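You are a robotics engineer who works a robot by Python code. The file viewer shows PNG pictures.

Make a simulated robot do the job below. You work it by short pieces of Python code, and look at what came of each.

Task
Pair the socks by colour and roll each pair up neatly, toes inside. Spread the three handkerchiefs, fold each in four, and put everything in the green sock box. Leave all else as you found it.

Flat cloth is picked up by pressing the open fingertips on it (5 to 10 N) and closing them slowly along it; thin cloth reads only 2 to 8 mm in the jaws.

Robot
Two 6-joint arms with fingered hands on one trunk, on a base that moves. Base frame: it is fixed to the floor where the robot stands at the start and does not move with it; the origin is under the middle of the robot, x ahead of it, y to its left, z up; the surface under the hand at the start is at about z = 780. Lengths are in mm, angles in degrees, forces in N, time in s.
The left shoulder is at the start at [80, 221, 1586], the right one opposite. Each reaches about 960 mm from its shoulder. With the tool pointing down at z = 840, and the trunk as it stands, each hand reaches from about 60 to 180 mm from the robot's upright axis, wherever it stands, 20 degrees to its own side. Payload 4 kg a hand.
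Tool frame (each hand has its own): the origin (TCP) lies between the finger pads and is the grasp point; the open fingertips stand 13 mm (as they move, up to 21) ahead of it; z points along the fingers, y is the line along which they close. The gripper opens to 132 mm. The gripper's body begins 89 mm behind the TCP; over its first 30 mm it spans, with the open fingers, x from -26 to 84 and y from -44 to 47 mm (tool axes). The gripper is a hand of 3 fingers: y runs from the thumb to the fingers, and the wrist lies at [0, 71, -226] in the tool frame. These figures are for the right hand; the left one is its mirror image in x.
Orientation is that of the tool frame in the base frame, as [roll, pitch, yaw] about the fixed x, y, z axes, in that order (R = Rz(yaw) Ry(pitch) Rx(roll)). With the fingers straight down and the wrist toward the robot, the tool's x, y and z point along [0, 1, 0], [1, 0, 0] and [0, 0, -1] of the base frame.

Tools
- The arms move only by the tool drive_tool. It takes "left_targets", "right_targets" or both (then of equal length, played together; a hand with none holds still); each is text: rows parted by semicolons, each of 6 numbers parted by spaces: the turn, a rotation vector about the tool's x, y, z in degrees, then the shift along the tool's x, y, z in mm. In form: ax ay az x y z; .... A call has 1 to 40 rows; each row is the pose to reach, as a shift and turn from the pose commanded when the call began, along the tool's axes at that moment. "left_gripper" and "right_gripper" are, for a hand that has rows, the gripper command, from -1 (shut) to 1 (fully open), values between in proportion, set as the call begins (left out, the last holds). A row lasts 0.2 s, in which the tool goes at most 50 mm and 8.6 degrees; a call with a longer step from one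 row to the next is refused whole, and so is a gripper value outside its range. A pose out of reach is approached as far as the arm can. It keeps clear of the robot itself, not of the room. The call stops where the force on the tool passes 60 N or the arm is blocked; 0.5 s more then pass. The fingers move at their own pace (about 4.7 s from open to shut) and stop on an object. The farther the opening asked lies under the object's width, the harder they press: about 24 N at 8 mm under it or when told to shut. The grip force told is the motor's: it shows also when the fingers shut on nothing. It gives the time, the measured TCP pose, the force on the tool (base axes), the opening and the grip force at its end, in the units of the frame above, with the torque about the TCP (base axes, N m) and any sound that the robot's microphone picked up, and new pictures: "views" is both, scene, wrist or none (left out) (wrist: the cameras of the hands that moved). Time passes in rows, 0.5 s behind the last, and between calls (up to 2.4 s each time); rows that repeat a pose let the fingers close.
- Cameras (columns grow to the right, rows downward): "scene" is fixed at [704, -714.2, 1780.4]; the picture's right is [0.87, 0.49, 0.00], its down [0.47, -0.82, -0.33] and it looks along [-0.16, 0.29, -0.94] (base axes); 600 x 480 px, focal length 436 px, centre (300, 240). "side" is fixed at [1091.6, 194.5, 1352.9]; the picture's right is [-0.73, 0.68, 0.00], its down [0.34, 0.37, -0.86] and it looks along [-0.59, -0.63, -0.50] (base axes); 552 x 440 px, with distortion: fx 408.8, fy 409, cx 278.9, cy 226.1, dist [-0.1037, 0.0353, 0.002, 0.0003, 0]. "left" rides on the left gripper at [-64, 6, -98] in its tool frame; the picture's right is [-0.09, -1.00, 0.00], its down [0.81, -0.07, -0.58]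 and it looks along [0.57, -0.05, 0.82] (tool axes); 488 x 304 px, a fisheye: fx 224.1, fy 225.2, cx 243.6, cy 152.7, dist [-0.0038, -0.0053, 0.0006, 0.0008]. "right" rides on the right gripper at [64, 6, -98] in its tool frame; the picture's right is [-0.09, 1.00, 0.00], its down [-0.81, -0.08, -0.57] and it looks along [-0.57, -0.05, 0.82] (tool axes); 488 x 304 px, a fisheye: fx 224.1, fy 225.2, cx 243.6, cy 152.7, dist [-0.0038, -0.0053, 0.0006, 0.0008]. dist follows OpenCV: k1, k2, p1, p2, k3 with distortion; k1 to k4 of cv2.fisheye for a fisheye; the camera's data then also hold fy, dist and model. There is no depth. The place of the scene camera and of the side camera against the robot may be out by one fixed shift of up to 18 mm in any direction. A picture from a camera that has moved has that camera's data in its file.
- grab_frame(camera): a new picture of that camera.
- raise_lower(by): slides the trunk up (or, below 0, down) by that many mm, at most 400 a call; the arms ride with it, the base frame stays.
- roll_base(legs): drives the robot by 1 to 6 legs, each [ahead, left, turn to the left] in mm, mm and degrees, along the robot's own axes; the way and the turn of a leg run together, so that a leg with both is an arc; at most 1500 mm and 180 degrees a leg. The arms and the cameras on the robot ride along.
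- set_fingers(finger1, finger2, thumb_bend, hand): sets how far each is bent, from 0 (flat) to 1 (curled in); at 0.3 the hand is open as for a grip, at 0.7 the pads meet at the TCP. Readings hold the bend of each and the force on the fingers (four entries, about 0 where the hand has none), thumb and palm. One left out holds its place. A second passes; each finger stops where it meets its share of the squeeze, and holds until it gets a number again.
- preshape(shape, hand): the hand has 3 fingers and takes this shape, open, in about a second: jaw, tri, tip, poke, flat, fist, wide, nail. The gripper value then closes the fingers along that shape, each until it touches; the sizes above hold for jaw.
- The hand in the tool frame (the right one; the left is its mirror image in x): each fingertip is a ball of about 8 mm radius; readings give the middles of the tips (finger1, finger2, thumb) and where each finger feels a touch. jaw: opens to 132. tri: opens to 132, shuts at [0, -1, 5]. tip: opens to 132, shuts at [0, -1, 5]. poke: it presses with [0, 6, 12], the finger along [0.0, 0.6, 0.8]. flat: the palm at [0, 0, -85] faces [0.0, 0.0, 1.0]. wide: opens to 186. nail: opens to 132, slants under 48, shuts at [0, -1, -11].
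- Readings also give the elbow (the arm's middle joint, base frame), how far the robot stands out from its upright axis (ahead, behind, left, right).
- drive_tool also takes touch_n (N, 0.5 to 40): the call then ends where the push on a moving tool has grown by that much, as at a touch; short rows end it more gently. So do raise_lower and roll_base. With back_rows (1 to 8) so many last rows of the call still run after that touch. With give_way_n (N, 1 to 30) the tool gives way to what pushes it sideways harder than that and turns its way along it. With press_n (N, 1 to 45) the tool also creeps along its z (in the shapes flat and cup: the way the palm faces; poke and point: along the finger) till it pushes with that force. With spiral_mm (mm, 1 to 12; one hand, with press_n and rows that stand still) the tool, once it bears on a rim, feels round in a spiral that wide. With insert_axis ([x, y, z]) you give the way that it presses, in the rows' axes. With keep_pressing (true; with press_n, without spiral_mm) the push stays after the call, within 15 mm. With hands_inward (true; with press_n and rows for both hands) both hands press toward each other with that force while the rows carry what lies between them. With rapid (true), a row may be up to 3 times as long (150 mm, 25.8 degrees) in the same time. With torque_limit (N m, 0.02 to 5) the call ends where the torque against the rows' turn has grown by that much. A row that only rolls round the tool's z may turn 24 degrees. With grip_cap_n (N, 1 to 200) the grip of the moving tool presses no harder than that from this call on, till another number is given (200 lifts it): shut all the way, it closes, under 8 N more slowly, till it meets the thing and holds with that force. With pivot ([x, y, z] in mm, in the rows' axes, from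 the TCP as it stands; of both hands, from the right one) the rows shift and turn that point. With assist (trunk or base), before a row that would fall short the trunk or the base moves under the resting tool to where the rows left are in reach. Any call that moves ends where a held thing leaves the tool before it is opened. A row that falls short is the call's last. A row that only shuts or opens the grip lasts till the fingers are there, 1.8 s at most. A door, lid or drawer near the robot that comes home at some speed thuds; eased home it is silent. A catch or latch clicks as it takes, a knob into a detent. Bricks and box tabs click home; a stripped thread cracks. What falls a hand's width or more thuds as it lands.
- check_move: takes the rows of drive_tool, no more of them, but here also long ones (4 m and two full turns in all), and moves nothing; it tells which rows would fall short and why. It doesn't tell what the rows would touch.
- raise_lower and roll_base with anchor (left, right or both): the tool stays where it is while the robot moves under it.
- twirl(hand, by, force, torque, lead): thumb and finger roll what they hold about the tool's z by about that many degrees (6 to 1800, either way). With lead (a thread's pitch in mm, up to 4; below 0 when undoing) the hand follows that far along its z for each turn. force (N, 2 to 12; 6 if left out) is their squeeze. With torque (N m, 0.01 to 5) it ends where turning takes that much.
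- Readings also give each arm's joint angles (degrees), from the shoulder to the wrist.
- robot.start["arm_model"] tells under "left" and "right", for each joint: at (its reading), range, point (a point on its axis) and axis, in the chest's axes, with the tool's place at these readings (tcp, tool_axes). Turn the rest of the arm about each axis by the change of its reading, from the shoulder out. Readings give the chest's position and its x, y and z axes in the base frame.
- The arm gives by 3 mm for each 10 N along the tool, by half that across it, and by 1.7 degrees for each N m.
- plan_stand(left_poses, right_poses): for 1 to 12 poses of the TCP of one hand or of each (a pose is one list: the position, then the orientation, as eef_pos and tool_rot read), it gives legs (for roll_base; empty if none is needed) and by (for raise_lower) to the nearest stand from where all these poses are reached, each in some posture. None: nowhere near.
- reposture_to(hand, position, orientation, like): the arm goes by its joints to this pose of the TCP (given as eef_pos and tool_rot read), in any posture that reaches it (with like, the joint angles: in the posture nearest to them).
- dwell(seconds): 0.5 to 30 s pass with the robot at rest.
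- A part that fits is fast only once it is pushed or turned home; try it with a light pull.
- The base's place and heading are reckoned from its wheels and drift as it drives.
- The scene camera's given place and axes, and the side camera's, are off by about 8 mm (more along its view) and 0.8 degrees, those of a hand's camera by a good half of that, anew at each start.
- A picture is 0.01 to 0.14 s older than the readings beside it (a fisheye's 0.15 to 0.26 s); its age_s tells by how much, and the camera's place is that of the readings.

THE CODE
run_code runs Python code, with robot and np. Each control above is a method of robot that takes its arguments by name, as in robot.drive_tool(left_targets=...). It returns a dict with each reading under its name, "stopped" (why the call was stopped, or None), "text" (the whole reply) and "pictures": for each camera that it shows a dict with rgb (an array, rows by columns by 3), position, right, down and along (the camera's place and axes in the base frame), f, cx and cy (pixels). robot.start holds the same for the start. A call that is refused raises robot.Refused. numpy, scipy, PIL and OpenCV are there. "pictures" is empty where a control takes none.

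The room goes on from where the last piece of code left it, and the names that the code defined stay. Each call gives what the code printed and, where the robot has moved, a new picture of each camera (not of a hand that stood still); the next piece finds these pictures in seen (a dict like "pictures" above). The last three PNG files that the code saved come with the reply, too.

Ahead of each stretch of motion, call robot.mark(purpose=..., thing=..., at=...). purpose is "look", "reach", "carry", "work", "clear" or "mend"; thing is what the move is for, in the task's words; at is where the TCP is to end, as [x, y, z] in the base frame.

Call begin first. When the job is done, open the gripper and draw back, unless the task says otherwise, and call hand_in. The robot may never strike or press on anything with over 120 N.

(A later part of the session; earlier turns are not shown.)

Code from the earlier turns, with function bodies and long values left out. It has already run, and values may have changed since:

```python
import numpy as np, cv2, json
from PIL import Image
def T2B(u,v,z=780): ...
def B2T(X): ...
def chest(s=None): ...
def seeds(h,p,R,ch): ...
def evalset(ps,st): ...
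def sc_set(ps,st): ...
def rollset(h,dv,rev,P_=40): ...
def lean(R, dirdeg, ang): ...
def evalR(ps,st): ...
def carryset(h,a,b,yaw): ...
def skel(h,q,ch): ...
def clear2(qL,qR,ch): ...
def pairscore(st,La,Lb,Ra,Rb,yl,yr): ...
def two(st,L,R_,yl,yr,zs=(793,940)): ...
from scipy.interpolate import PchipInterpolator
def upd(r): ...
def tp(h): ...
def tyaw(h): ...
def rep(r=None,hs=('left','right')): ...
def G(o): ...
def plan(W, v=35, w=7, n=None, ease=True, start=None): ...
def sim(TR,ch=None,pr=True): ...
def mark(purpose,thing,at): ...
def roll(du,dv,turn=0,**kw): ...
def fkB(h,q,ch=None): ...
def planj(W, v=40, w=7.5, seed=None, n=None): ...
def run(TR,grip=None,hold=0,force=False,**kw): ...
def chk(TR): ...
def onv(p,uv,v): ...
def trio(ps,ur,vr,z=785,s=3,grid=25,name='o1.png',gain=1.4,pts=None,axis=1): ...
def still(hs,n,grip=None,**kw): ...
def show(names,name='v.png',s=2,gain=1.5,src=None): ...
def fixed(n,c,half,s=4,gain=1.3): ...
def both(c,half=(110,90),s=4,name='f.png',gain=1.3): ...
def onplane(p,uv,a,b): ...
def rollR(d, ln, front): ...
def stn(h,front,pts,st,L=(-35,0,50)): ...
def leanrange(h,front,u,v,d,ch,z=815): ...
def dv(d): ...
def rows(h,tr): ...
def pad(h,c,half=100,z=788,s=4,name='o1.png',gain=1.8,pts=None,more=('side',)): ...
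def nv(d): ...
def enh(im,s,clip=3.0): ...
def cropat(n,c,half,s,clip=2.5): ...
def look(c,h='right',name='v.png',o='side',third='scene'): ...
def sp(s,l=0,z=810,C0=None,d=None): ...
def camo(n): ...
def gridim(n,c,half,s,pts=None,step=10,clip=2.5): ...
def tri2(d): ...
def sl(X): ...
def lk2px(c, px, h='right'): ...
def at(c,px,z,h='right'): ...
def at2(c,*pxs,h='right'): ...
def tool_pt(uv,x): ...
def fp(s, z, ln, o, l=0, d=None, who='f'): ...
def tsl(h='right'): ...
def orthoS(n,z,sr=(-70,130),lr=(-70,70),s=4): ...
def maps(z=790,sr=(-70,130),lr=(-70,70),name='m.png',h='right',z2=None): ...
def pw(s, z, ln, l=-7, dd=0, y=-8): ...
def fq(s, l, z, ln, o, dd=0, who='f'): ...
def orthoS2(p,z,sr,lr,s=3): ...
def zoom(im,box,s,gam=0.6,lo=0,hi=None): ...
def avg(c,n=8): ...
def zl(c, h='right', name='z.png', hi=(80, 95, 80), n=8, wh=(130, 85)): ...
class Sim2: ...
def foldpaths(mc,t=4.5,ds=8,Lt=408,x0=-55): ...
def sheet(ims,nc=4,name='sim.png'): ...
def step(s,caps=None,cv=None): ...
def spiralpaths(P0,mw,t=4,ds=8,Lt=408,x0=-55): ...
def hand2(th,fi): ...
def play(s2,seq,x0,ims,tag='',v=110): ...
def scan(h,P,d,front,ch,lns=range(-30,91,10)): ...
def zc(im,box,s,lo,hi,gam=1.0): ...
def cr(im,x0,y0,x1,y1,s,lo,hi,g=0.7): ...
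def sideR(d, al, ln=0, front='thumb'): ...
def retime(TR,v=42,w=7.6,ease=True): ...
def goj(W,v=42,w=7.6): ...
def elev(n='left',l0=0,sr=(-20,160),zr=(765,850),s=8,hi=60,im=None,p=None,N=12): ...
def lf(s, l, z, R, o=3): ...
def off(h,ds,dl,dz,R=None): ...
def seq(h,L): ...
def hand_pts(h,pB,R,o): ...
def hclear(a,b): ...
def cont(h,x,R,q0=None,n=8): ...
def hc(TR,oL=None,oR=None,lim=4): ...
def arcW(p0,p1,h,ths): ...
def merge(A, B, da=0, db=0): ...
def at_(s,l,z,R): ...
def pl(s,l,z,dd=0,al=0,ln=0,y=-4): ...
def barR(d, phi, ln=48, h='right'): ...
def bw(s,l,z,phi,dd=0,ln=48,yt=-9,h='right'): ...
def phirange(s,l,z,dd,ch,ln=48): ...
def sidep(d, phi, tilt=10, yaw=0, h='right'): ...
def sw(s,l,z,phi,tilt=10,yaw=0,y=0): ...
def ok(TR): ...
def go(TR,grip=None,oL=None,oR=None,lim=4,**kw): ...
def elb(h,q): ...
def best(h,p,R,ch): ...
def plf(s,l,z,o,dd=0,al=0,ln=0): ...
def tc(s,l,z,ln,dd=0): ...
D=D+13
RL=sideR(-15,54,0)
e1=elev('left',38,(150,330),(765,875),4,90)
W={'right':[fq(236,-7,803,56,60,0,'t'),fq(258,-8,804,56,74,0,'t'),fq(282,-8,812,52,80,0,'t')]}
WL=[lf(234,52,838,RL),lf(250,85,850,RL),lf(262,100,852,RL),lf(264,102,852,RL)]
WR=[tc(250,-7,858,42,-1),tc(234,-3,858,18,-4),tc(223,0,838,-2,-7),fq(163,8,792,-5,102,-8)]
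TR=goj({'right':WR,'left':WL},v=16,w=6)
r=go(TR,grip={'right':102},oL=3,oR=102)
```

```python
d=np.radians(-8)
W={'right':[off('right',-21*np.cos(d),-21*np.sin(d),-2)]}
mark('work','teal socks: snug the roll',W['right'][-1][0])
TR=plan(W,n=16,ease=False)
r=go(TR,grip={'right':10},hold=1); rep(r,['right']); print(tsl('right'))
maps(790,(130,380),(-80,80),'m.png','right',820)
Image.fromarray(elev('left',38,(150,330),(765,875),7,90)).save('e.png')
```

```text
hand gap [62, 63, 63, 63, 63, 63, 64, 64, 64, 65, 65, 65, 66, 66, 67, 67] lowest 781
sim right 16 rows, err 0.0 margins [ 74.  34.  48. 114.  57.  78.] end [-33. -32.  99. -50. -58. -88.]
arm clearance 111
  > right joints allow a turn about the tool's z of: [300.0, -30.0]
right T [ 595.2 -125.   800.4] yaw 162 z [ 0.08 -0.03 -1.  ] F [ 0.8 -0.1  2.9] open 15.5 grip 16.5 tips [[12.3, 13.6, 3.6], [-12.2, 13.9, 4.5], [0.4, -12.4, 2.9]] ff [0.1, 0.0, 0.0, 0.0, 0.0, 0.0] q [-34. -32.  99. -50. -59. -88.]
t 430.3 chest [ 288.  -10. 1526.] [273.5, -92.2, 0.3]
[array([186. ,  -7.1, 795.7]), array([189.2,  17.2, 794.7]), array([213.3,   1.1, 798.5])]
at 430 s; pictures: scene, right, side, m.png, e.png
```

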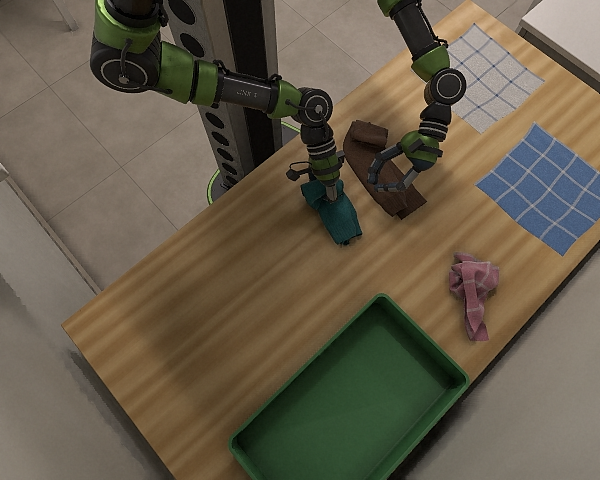

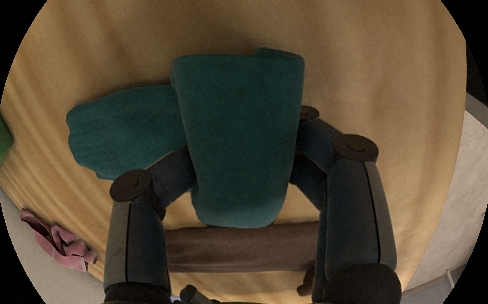

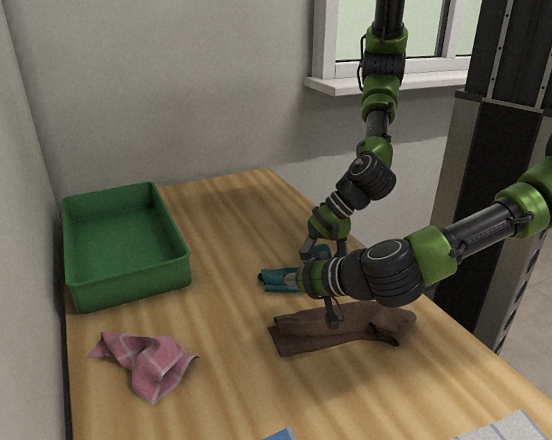

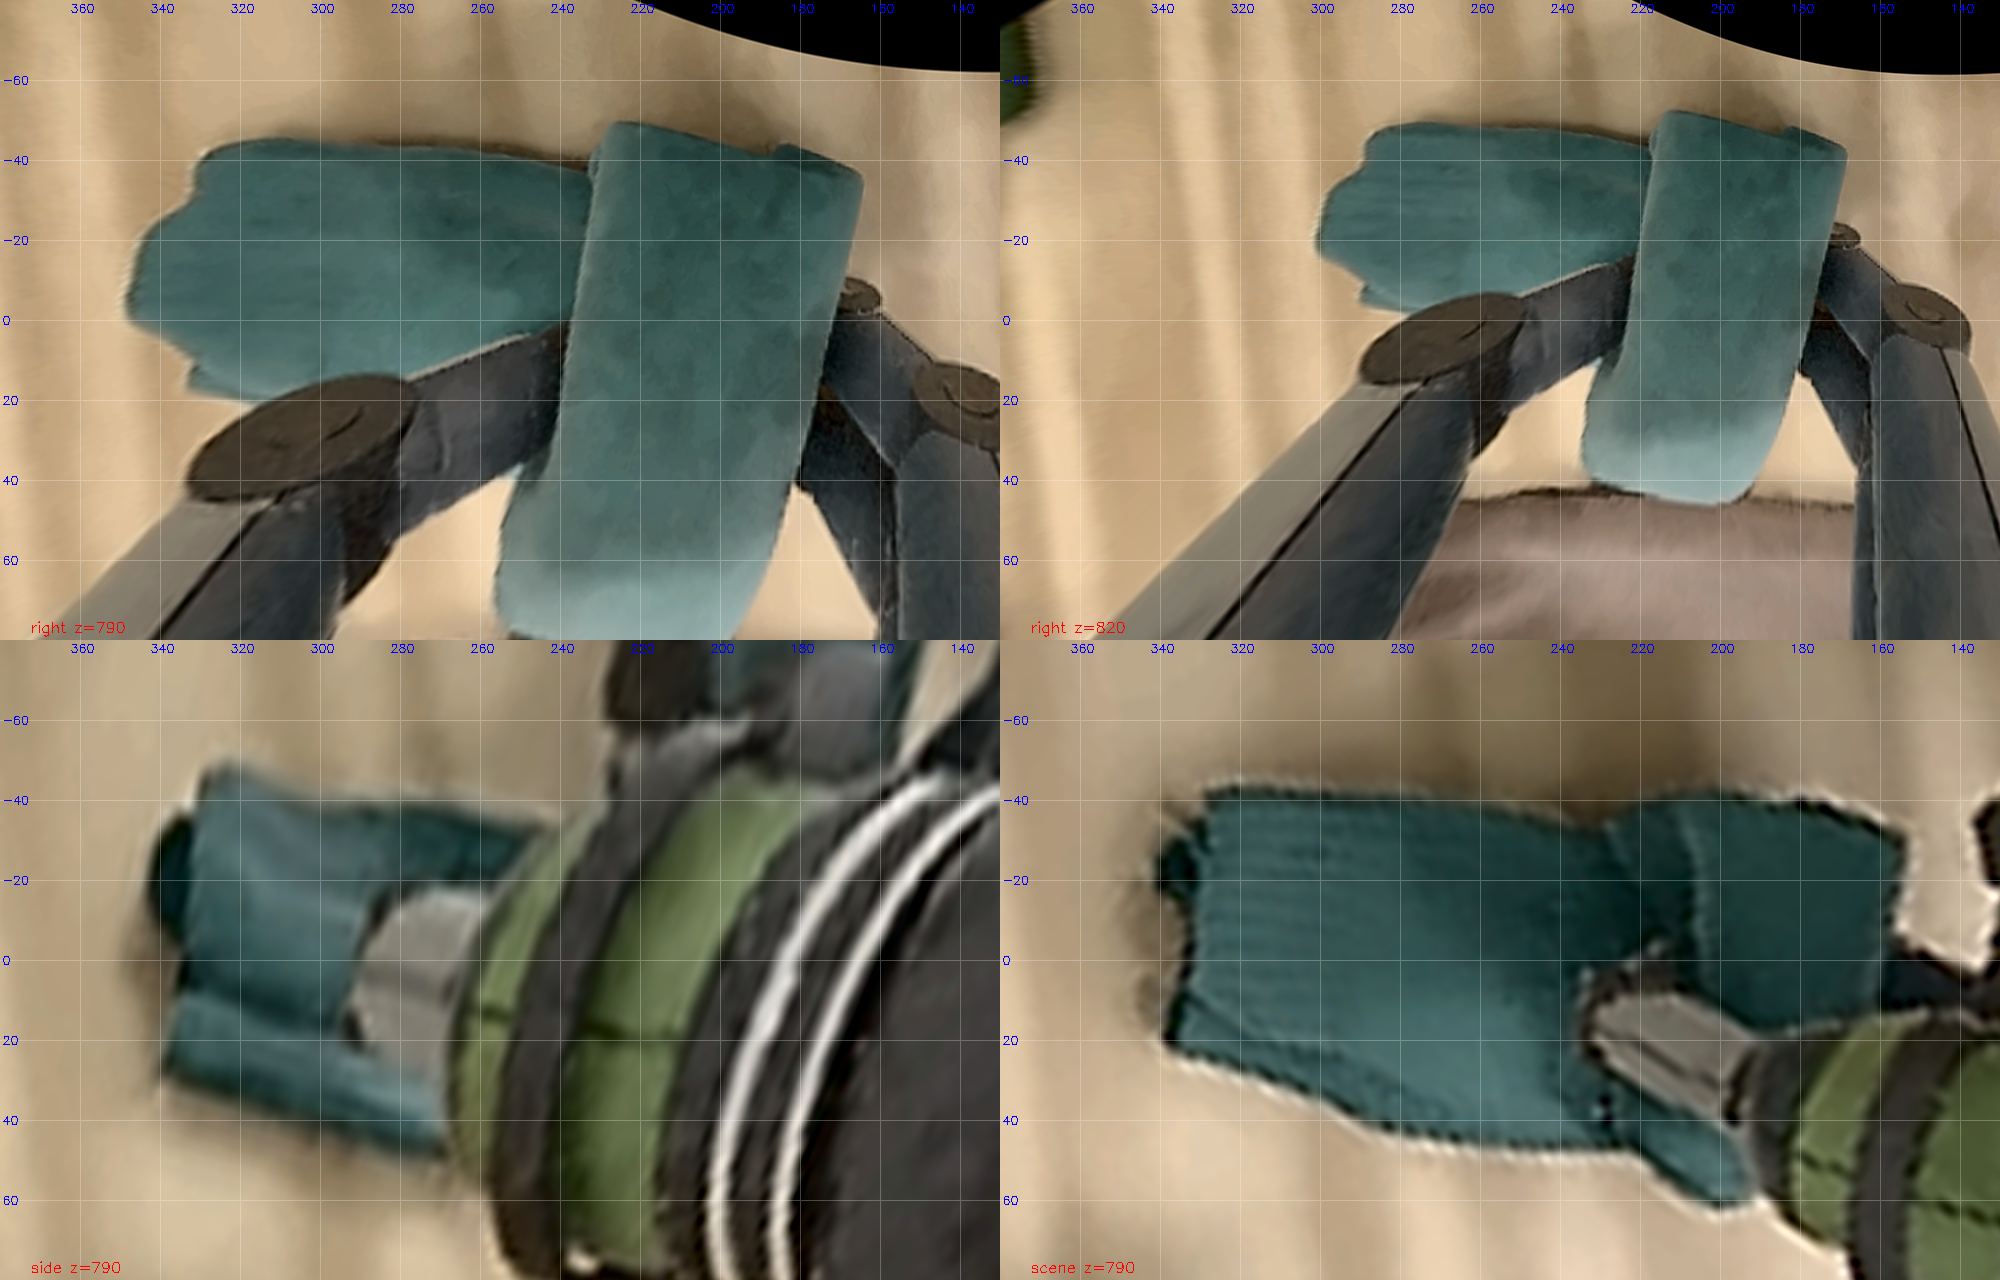

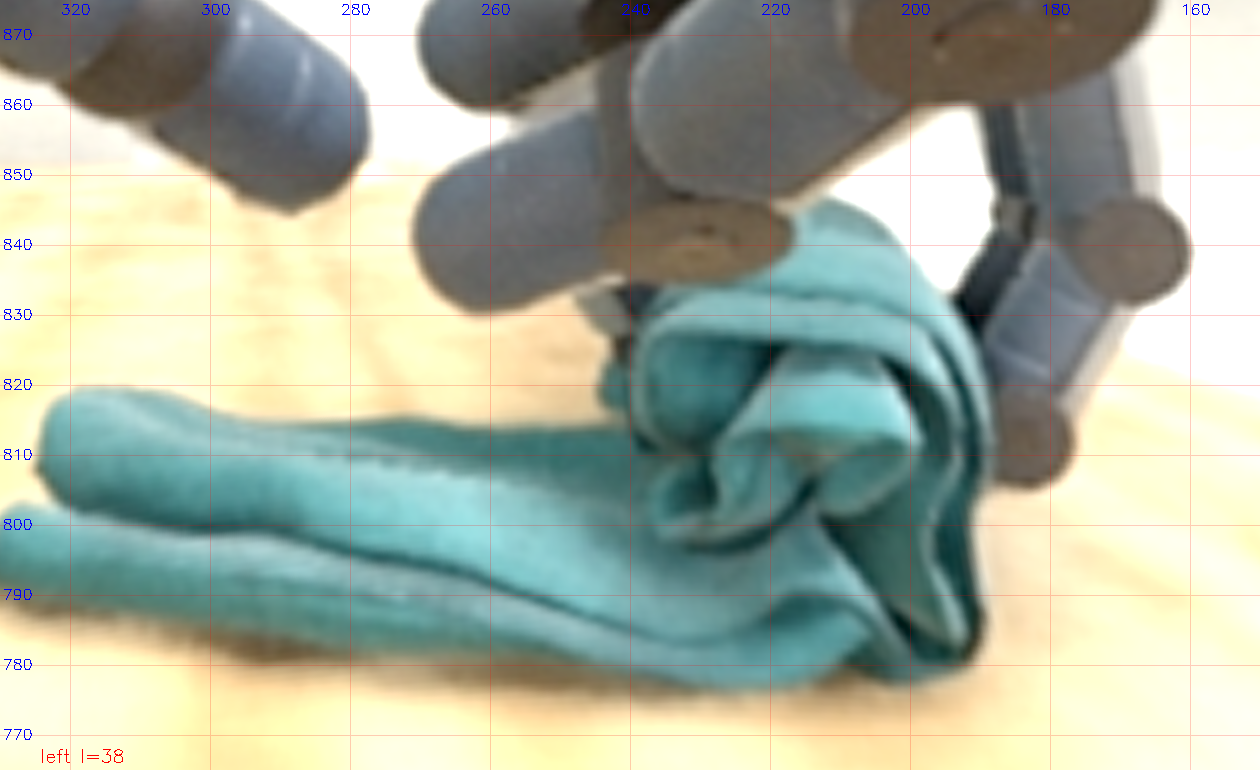

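```python
C=np.array(sp(200,3,0)[:2])-200*dv(D-8); D=D-8; print(C,D,tsl('right'))
def stroke(pts,o0,o1,lns,rate=5.6,l=0,dd=0,lag=1.0):
    # pts: fingertip (s,z) per row; the opening runs from o0 to o1 meanwhile
    out=[]
    for i,((s,z),ln) in enumerate(zip(pts,lns)):
        o=o0+np.sign(o1-o0)*min(abs(o1-o0),max(0,(i+1-lag+1)*rate))
        P,R=fq(s,l,z,ln,o,dd); out.append((T2B(*P),R))
    return out
key=np.array([[0,187,795],[4,189,796],[7,197,804],[10,210,815],[13,226,823]])
t=np.arange(1,14); pts=PchipInterpolator(key[:,0],key[:,1:])(t)
TR={'right':stroke(pts,12,84,np.linspace(-5,-2,13))}
mark('work','teal socks: roll on with the fingertips',B2T(TR['right'][-1][0]))
r=go(TR,grip={'right':84},oR=60); rep(r,['right']); print(tsl('right'))
maps(790,(150,400),(-80,80),'m.png','right',820)
Image.fromarray(elev('left',42,(160,340),(765,875),7,90)).save('e.png')
```

```text
[404.13034641 -63.35540268] -18 [array([187.6, -11.9, 795.7]), array([187.3,  12.6, 794.7]), array([213.4,  -0. , 798.5])]
hand gap [67, 66, 65, 64, 64, 64, 65, 67, 69, 70, 70, 67, 65] lowest 784
sim right 13 rows, err 0.2 margins [ 75.  34.  44. 114.  57.  52.] end [  -7.  -27.  103.  -37.  -48. -120.]
arm clearance 104
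  > right joints allow a turn about the tool's z of: [120.0, -20.0]
right T [ 666.2 -148.3  830.1] yaw 162 z [ 0.04 -0.02 -1.  ] F [-0.1  0.1  0. ] open 85.1 grip 0.1 tips [[12.8, 49.8, 5.2], [-12.6, 50.0, 6.5], [0.0, -52.7, 3.6]] ff [0.1, 0.0, 0.1, 0.1, 0.0, 0.0] q [  -8.  -28.  103.  -38.  -48. -118.]
t 433.3 chest [ 288.   -9. 1526.] [273.5, -92.2, 0.3]
[array([226. , -12.6, 823. ]), array([225.8,  12.8, 821.6]), array([3.283e+02, 2.000e-01, 8.286e+02])]
at 434 s; pictures: scene, right, side, m.png, e.png
```

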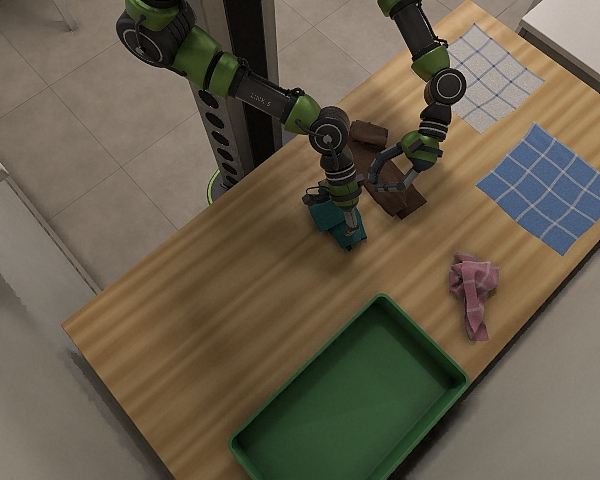

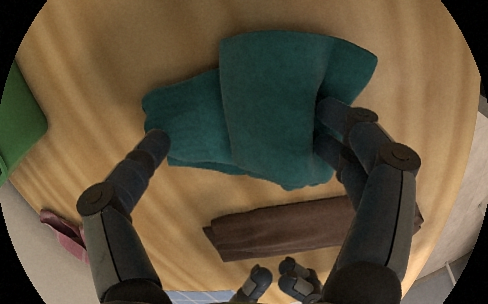

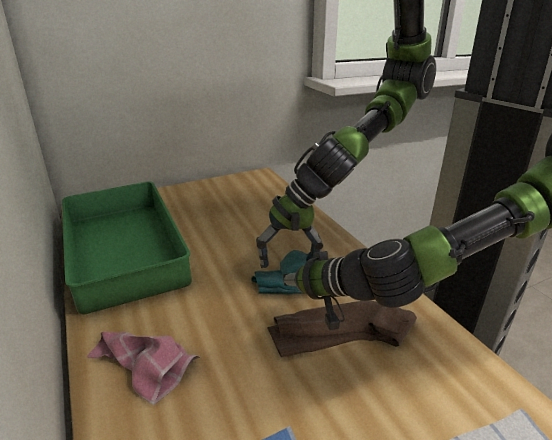

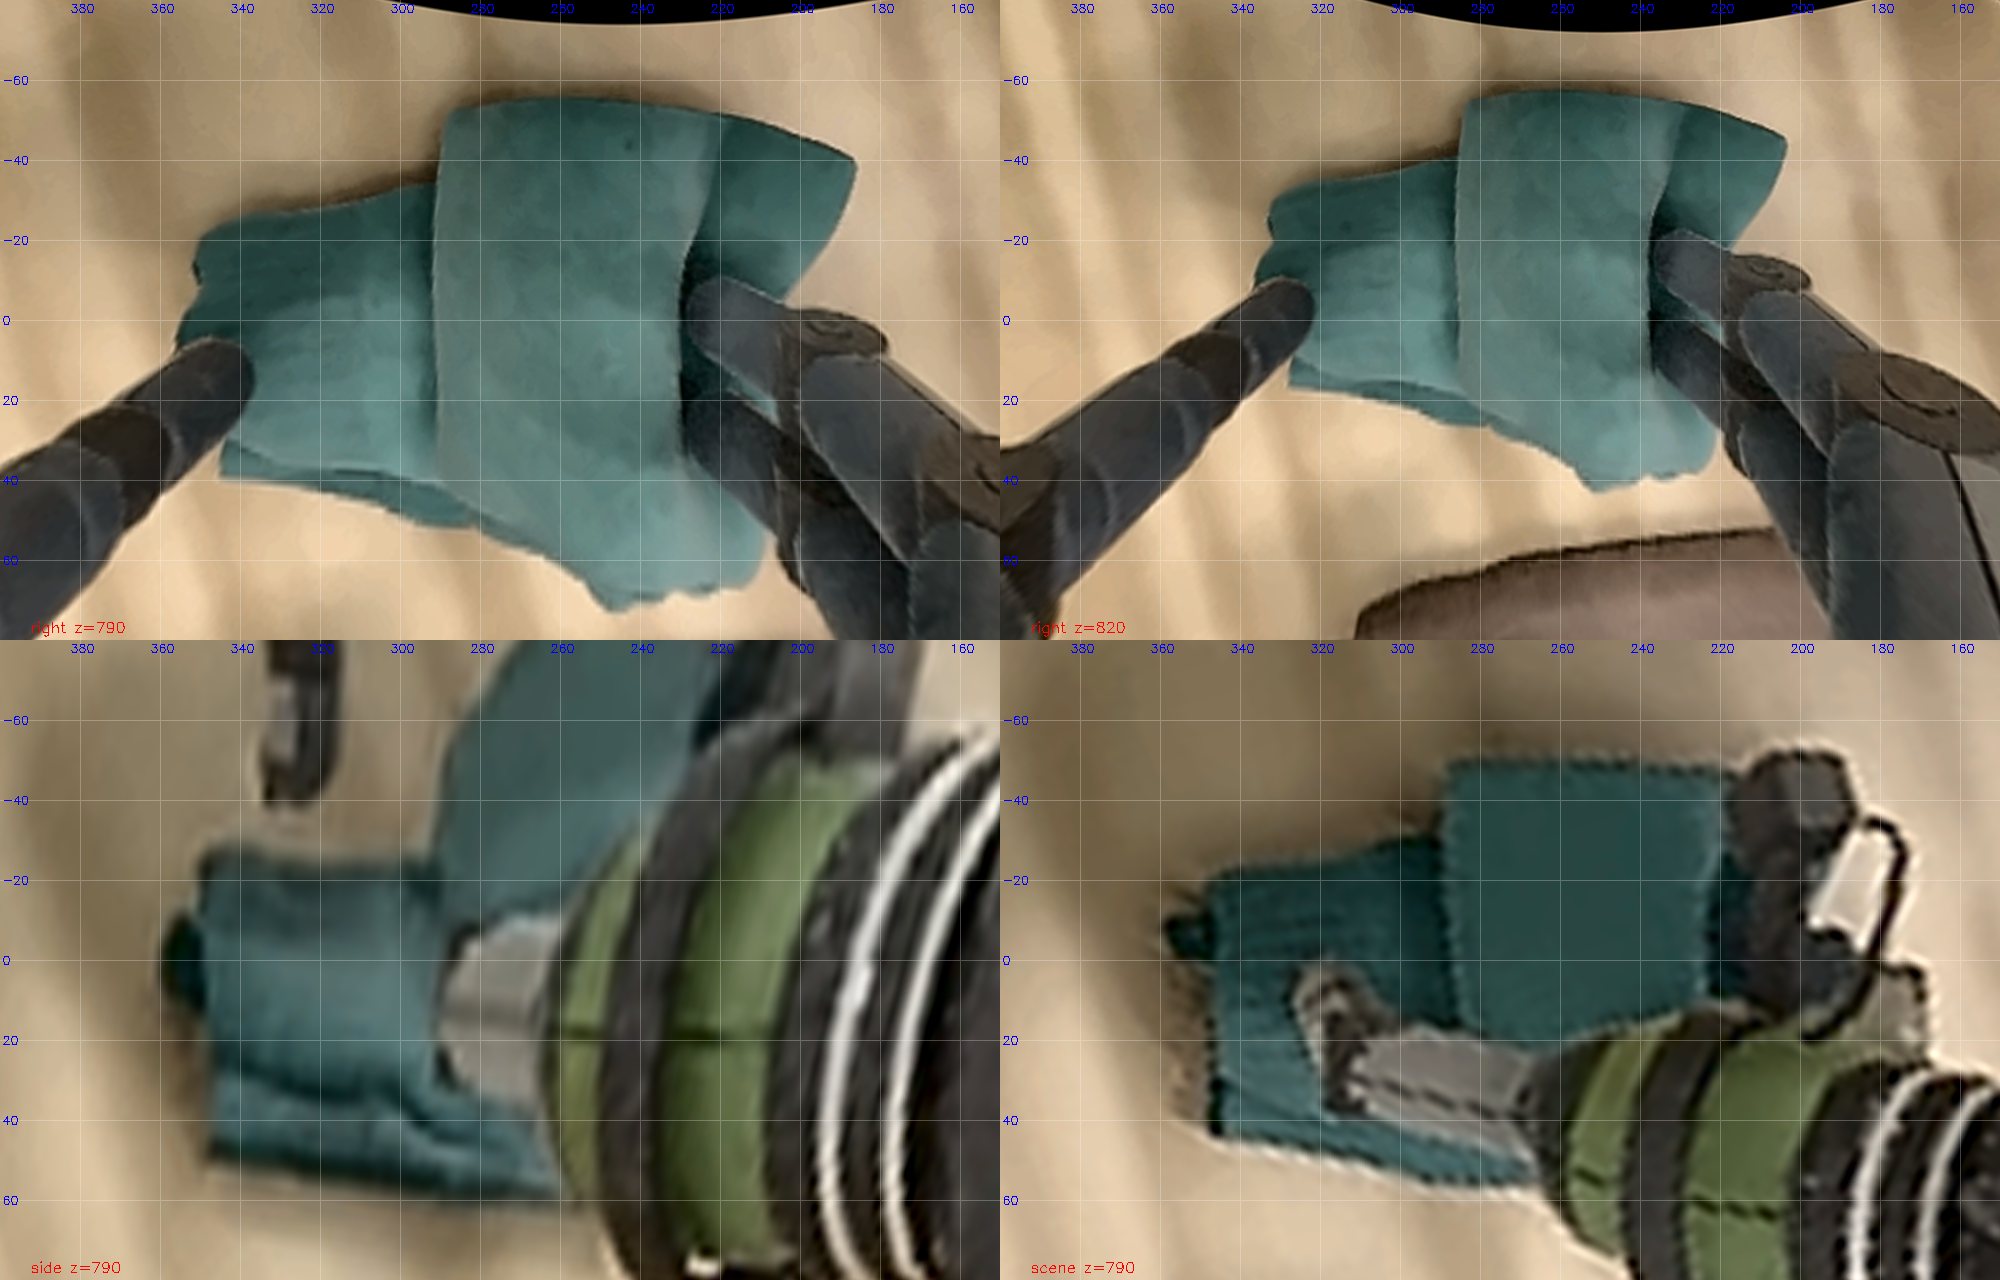

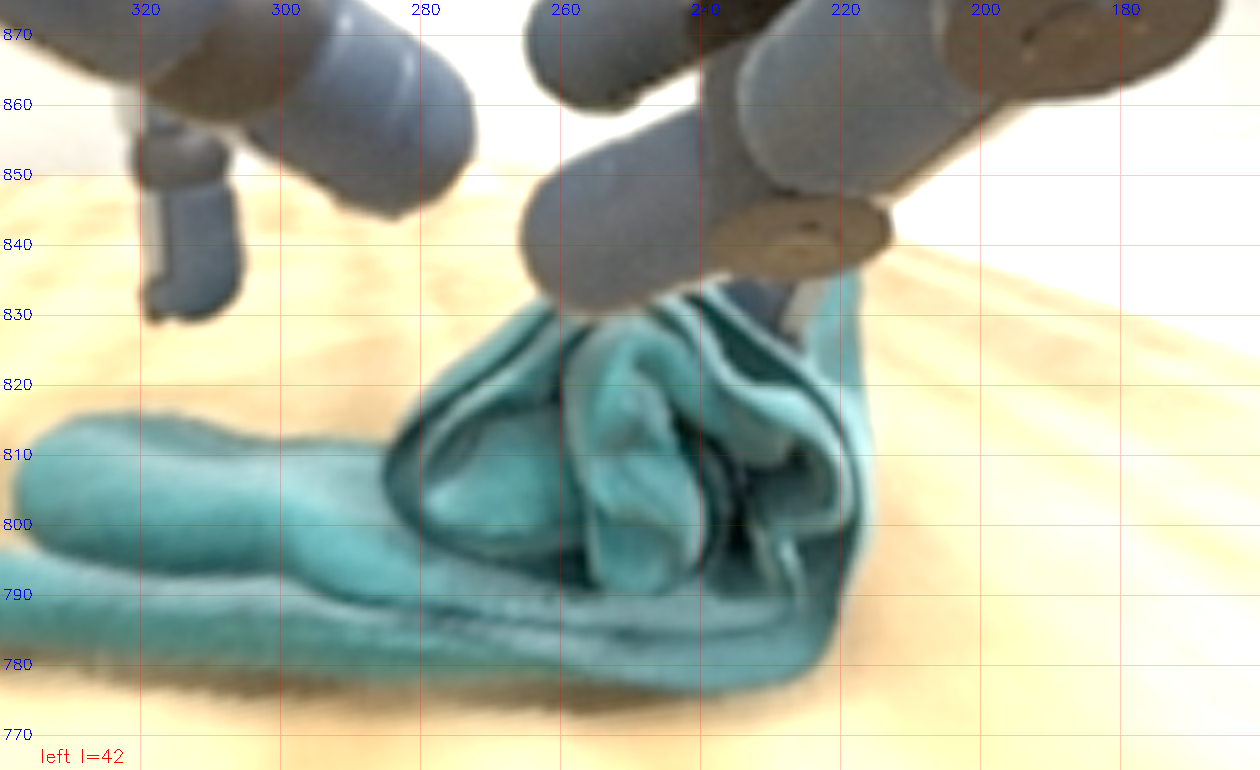

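```python
W={'right':[fq(246,1,830,0,84),fq(272,4,833,2,84),fq(298,7,831,4,84)]}
mark('work','teal socks: roll on with the fingertips',W['right'][-1][0])
r=go(plan(W,v=9,w=4)); rep(r,['right']); print(tsl('right'))
maps(790,(170,420),(-80,80),'m.png','right',820)
Image.fromarray(elev('left',42,(200,380),(765,875),7,90)).save('e.png')
```

```text
hand gap [65, 63, 61, 59, 57, 56, 55, 55, 56, 58, 59] lowest 814
sim right 11 rows, err 0.3 margins [101.  39.  44. 128.  65.  30.] end [   6.  -16.   97.  -22.  -50. -142.]
arm clearance 106
  > right joints allow a turn about the tool's z of: [110.0, -10.0]
right T [ 737.9 -164.2  832.1] yaw 162 z [-0.06  0.02 -1.  ] F [-0.4 -0.1  0. ] open 85.1 grip 0.0 tips [[12.8, 49.8, 5.2], [-12.6, 50.0, 6.5], [0.0, -52.7, 3.6]] ff [0.0, 0.0, 0.1, 0.0, 0.0, 0.1] q [   6.  -16.   97.  -22.  -50. -141.]
t 436.3 chest [ 289.   -9. 1526.] [273.5, -92.2, 0.3]
[array([298.6,  -5.6, 830.1]), array([298.3,  19.8, 828.9]), array([401. ,   7.4, 825.1])]
at 437 s; pictures: scene, right, side, m.png, e.png
```

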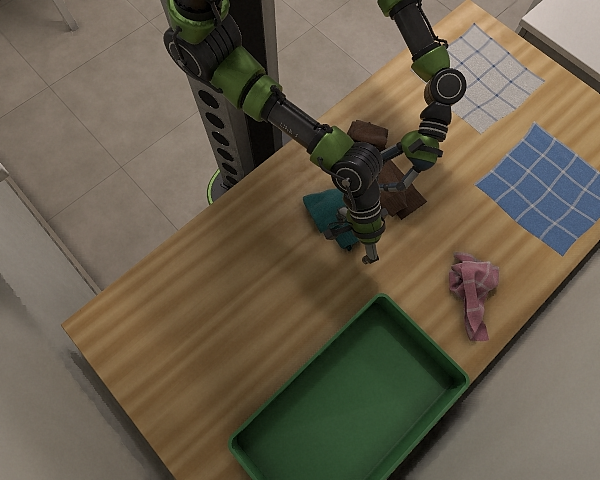

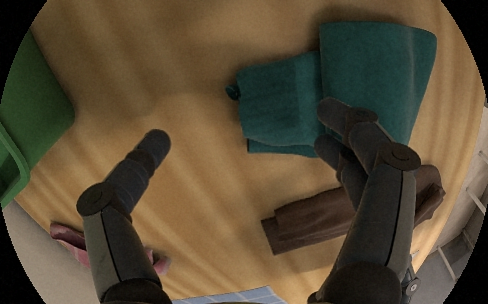

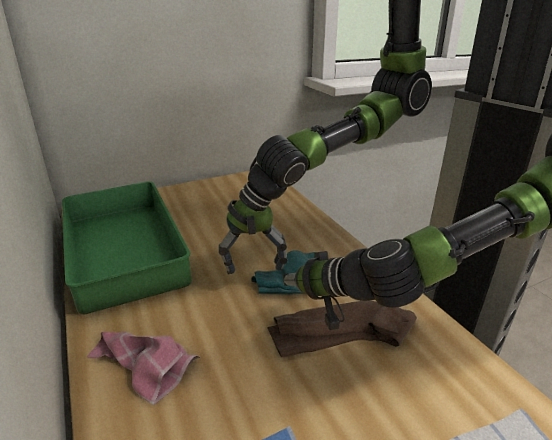

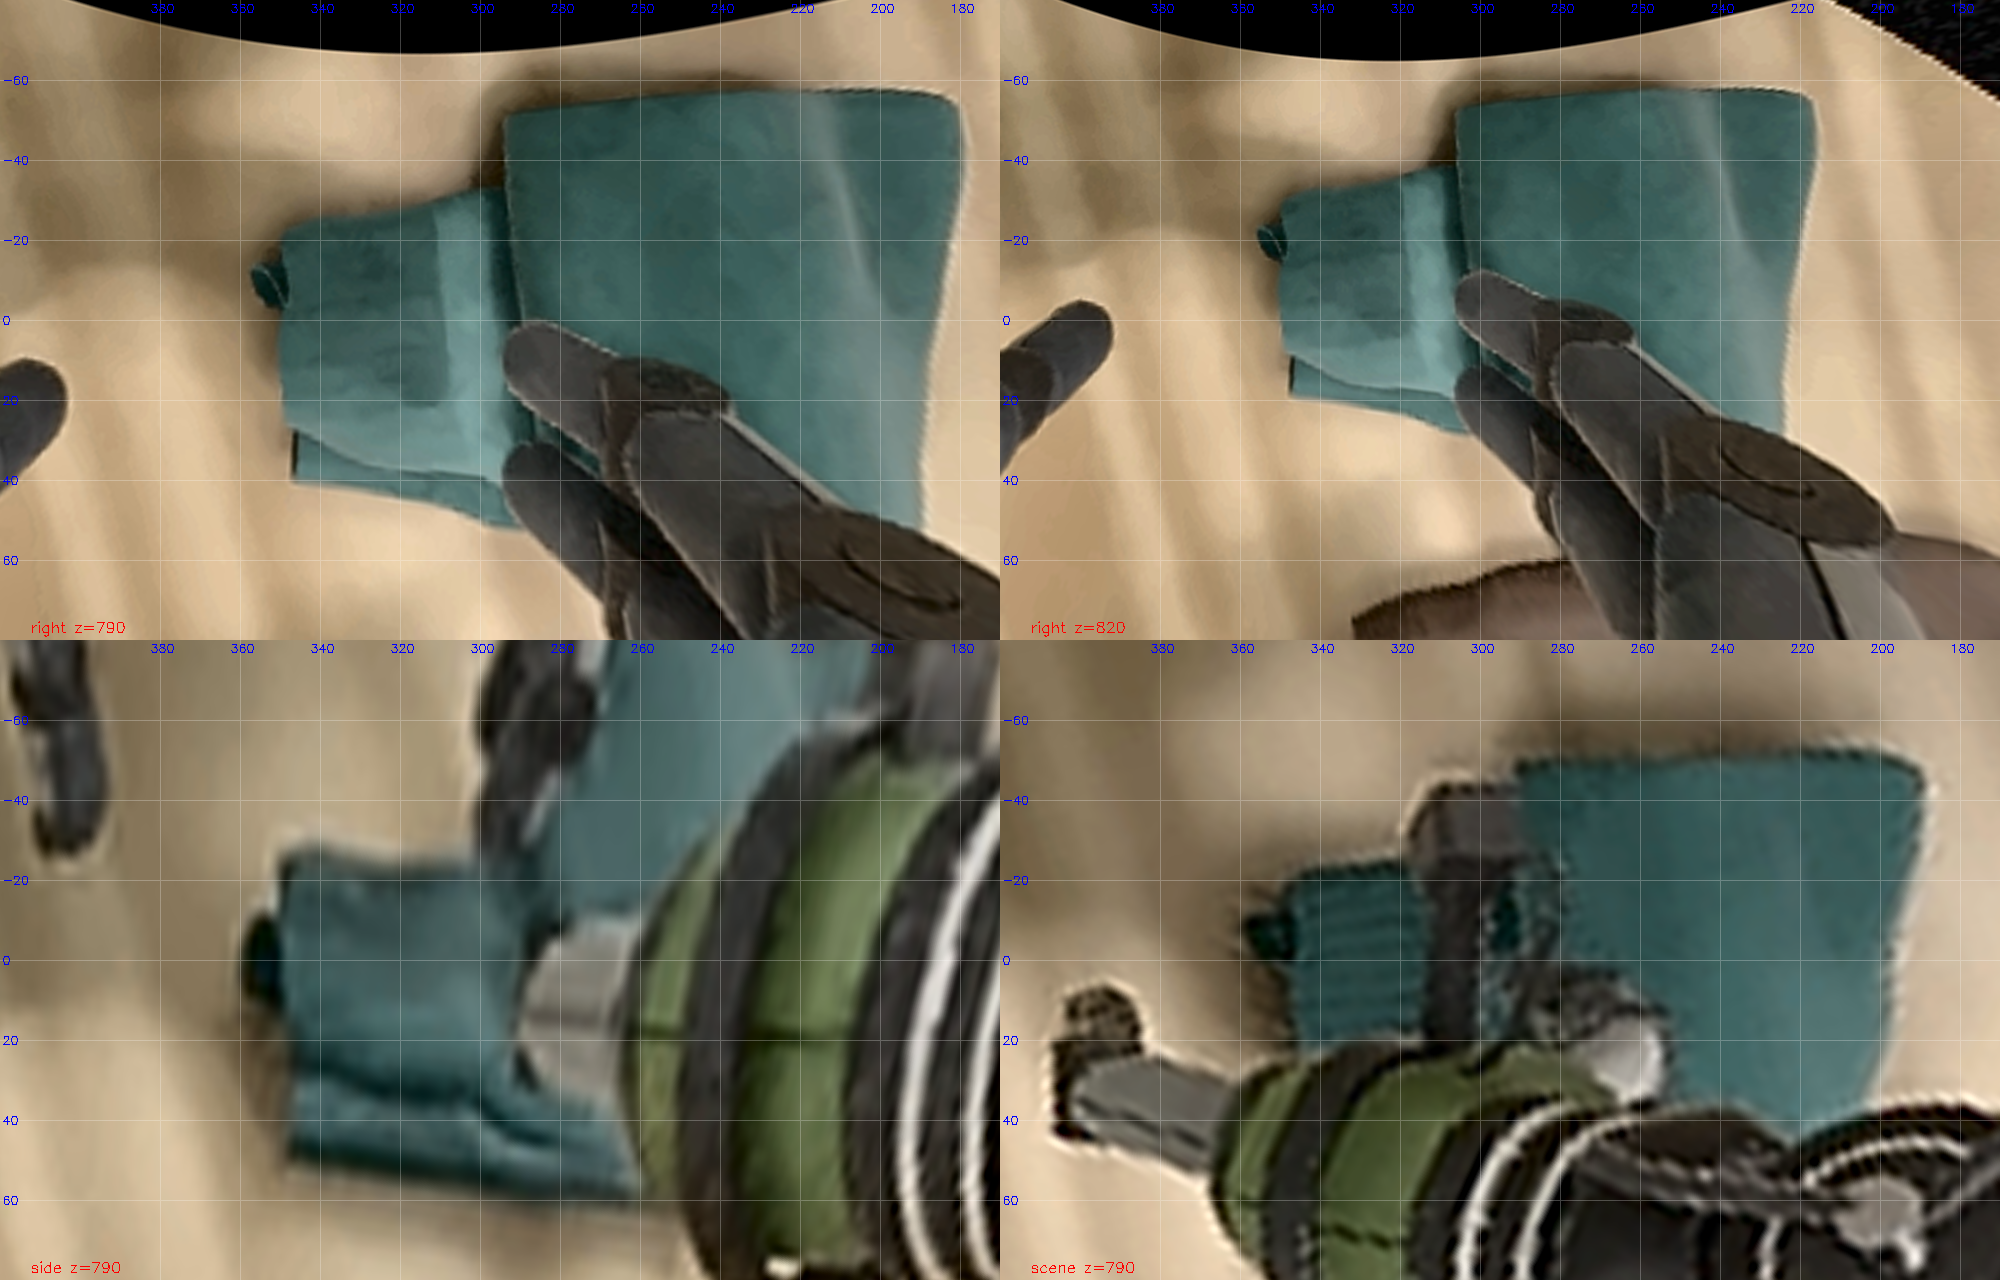

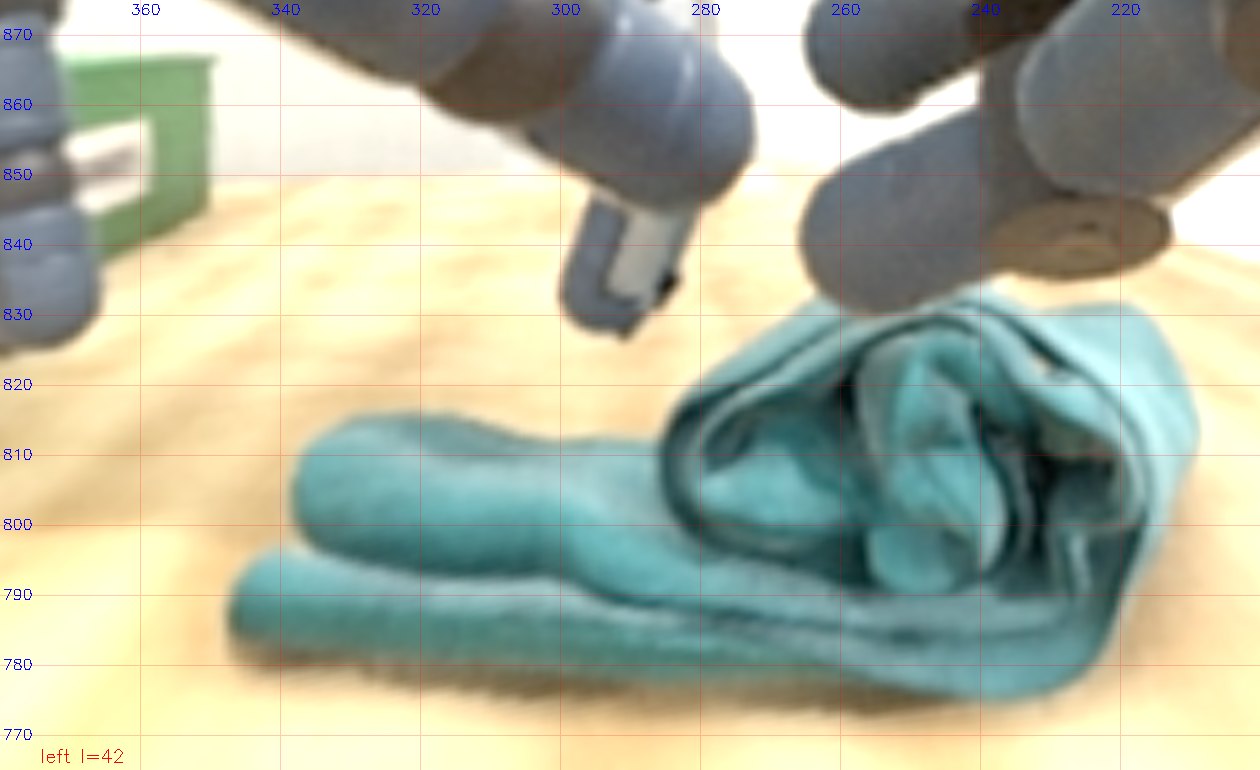

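```python
ch=chest()
for hd in (-38,-30,-22):
    for al in (38,44):
        R=sideR(hd,al,0); P,_=lf(332,24,794,R); m,q=best('left',T2B(*P),R,ch); print(hd,al,round(m),np.round(q))
RL2=sideR(-26,44,0)
WL=[lf(290,85,850,sideR(-20,50,0)),lf(322,56,835,RL2),lf(333,30,812,RL2),lf(333,26,795,RL2)]
WR=[fq(275,2,850,0,88),fq(215,-3,850,-4,92),fq(190,-4,822,-6,94,-3),fq(190,-4,792,-6,94,-3)]
TR=goj({'right':WR,'left':WL},v=20,w=6)
try:
    hc(TR,3,94); print(sim(TR),ok(TR))
except Exception as e: print(e)
```

```text
-38 38 -227 [-43.  43.   0.  85. -32. 112.]
-38 44 -236 [-41.  44.  -3.  90. -36. 109.]
-30 38 -216 [-44.  33.  20.  77. -29. 129.]
-30 44 -230 [-41.  34.  15.  85. -32. 123.]
-22 38 4 [-45.  35.  14.  91. -23. 120.]
-22 44 -214 [ -42.   38.    5.  105.  -28. -252.]
Traceback (most recent call last):
  File "code203", line 8, in <module>
    TR=goj({'right':WR,'left':WL},v=20,w=6)
  File "code128", line 13, in goj
    def goj(W,v=42,w=7.6): return retime(planj(W,n=80),v,w)
                                         ~~~~~^^^^^^^^
  File "code17", line 11, in planj
    if s_<-100: raise Exception('far %s %d %s'%(h,i,s_))
                ^^^^^^^^^^^^^^^^^^^^^^^^^^^^^^^^^^^^^^^^
Exception: far left 2 -204.9913530345244
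at 437 s; pictures: none, as the robot has not moved
```

```python
dz=40
WL=[lf(290,85,854,sideR(-20,50,0)),lf(322,52,848,RL2),lf(333,29,840,RL2),lf(333,27,796+dz,RL2)]
WR=[fq(278,2,850,0,88),fq(225,-3,854,-4,92),fq(194,-4,846,-6,94,-3),fq(189,-4,793+dz,-6,94,-3)]
TR=goj({'right':WR,'left':WL},v=22,w=6)
mark('reach','teal socks: hold the cuffs and snug the roll',sp(245,-4,802))
r=go(TR,grip={'right':94},oL=3,oR=94); print(tsl('right'),tsl('left'))
maps(790,(150,400),(-80,80),'m.png','right',820)
```

```text
right path box [ 633. -165.  833.] [ 738. -145.  864.]
left path box [ 683. -150.  848.] [736. -45. 866.]
hand gap [53, 46, 39, 45, 36, 17, 14, 14, 15] lowest 820
sim right 9 rows, err 0.3 margins [ 88.  33.  38. 117.  59.  31.] end [ -19.  -33.  107.  -47.  -55. -102.]
sim left 9 rows, err 0.1 margins [66. 71. 31. 91. 72. 20.] end [-41.  28.  33.  73. -35. 142.]
arm clearance 65
[array([188.1, -17.3, 834.7]), array([190.6,   7.4, 833.5]), array([297.8, -11.3, 846.5])] [array([331.7,  26.6, 834.4]), array([328.9,   9.6, 851.6]), array([351.9,  15.8, 844.2])]
at 439 s; pictures: scene, right, left, side, m.png
```

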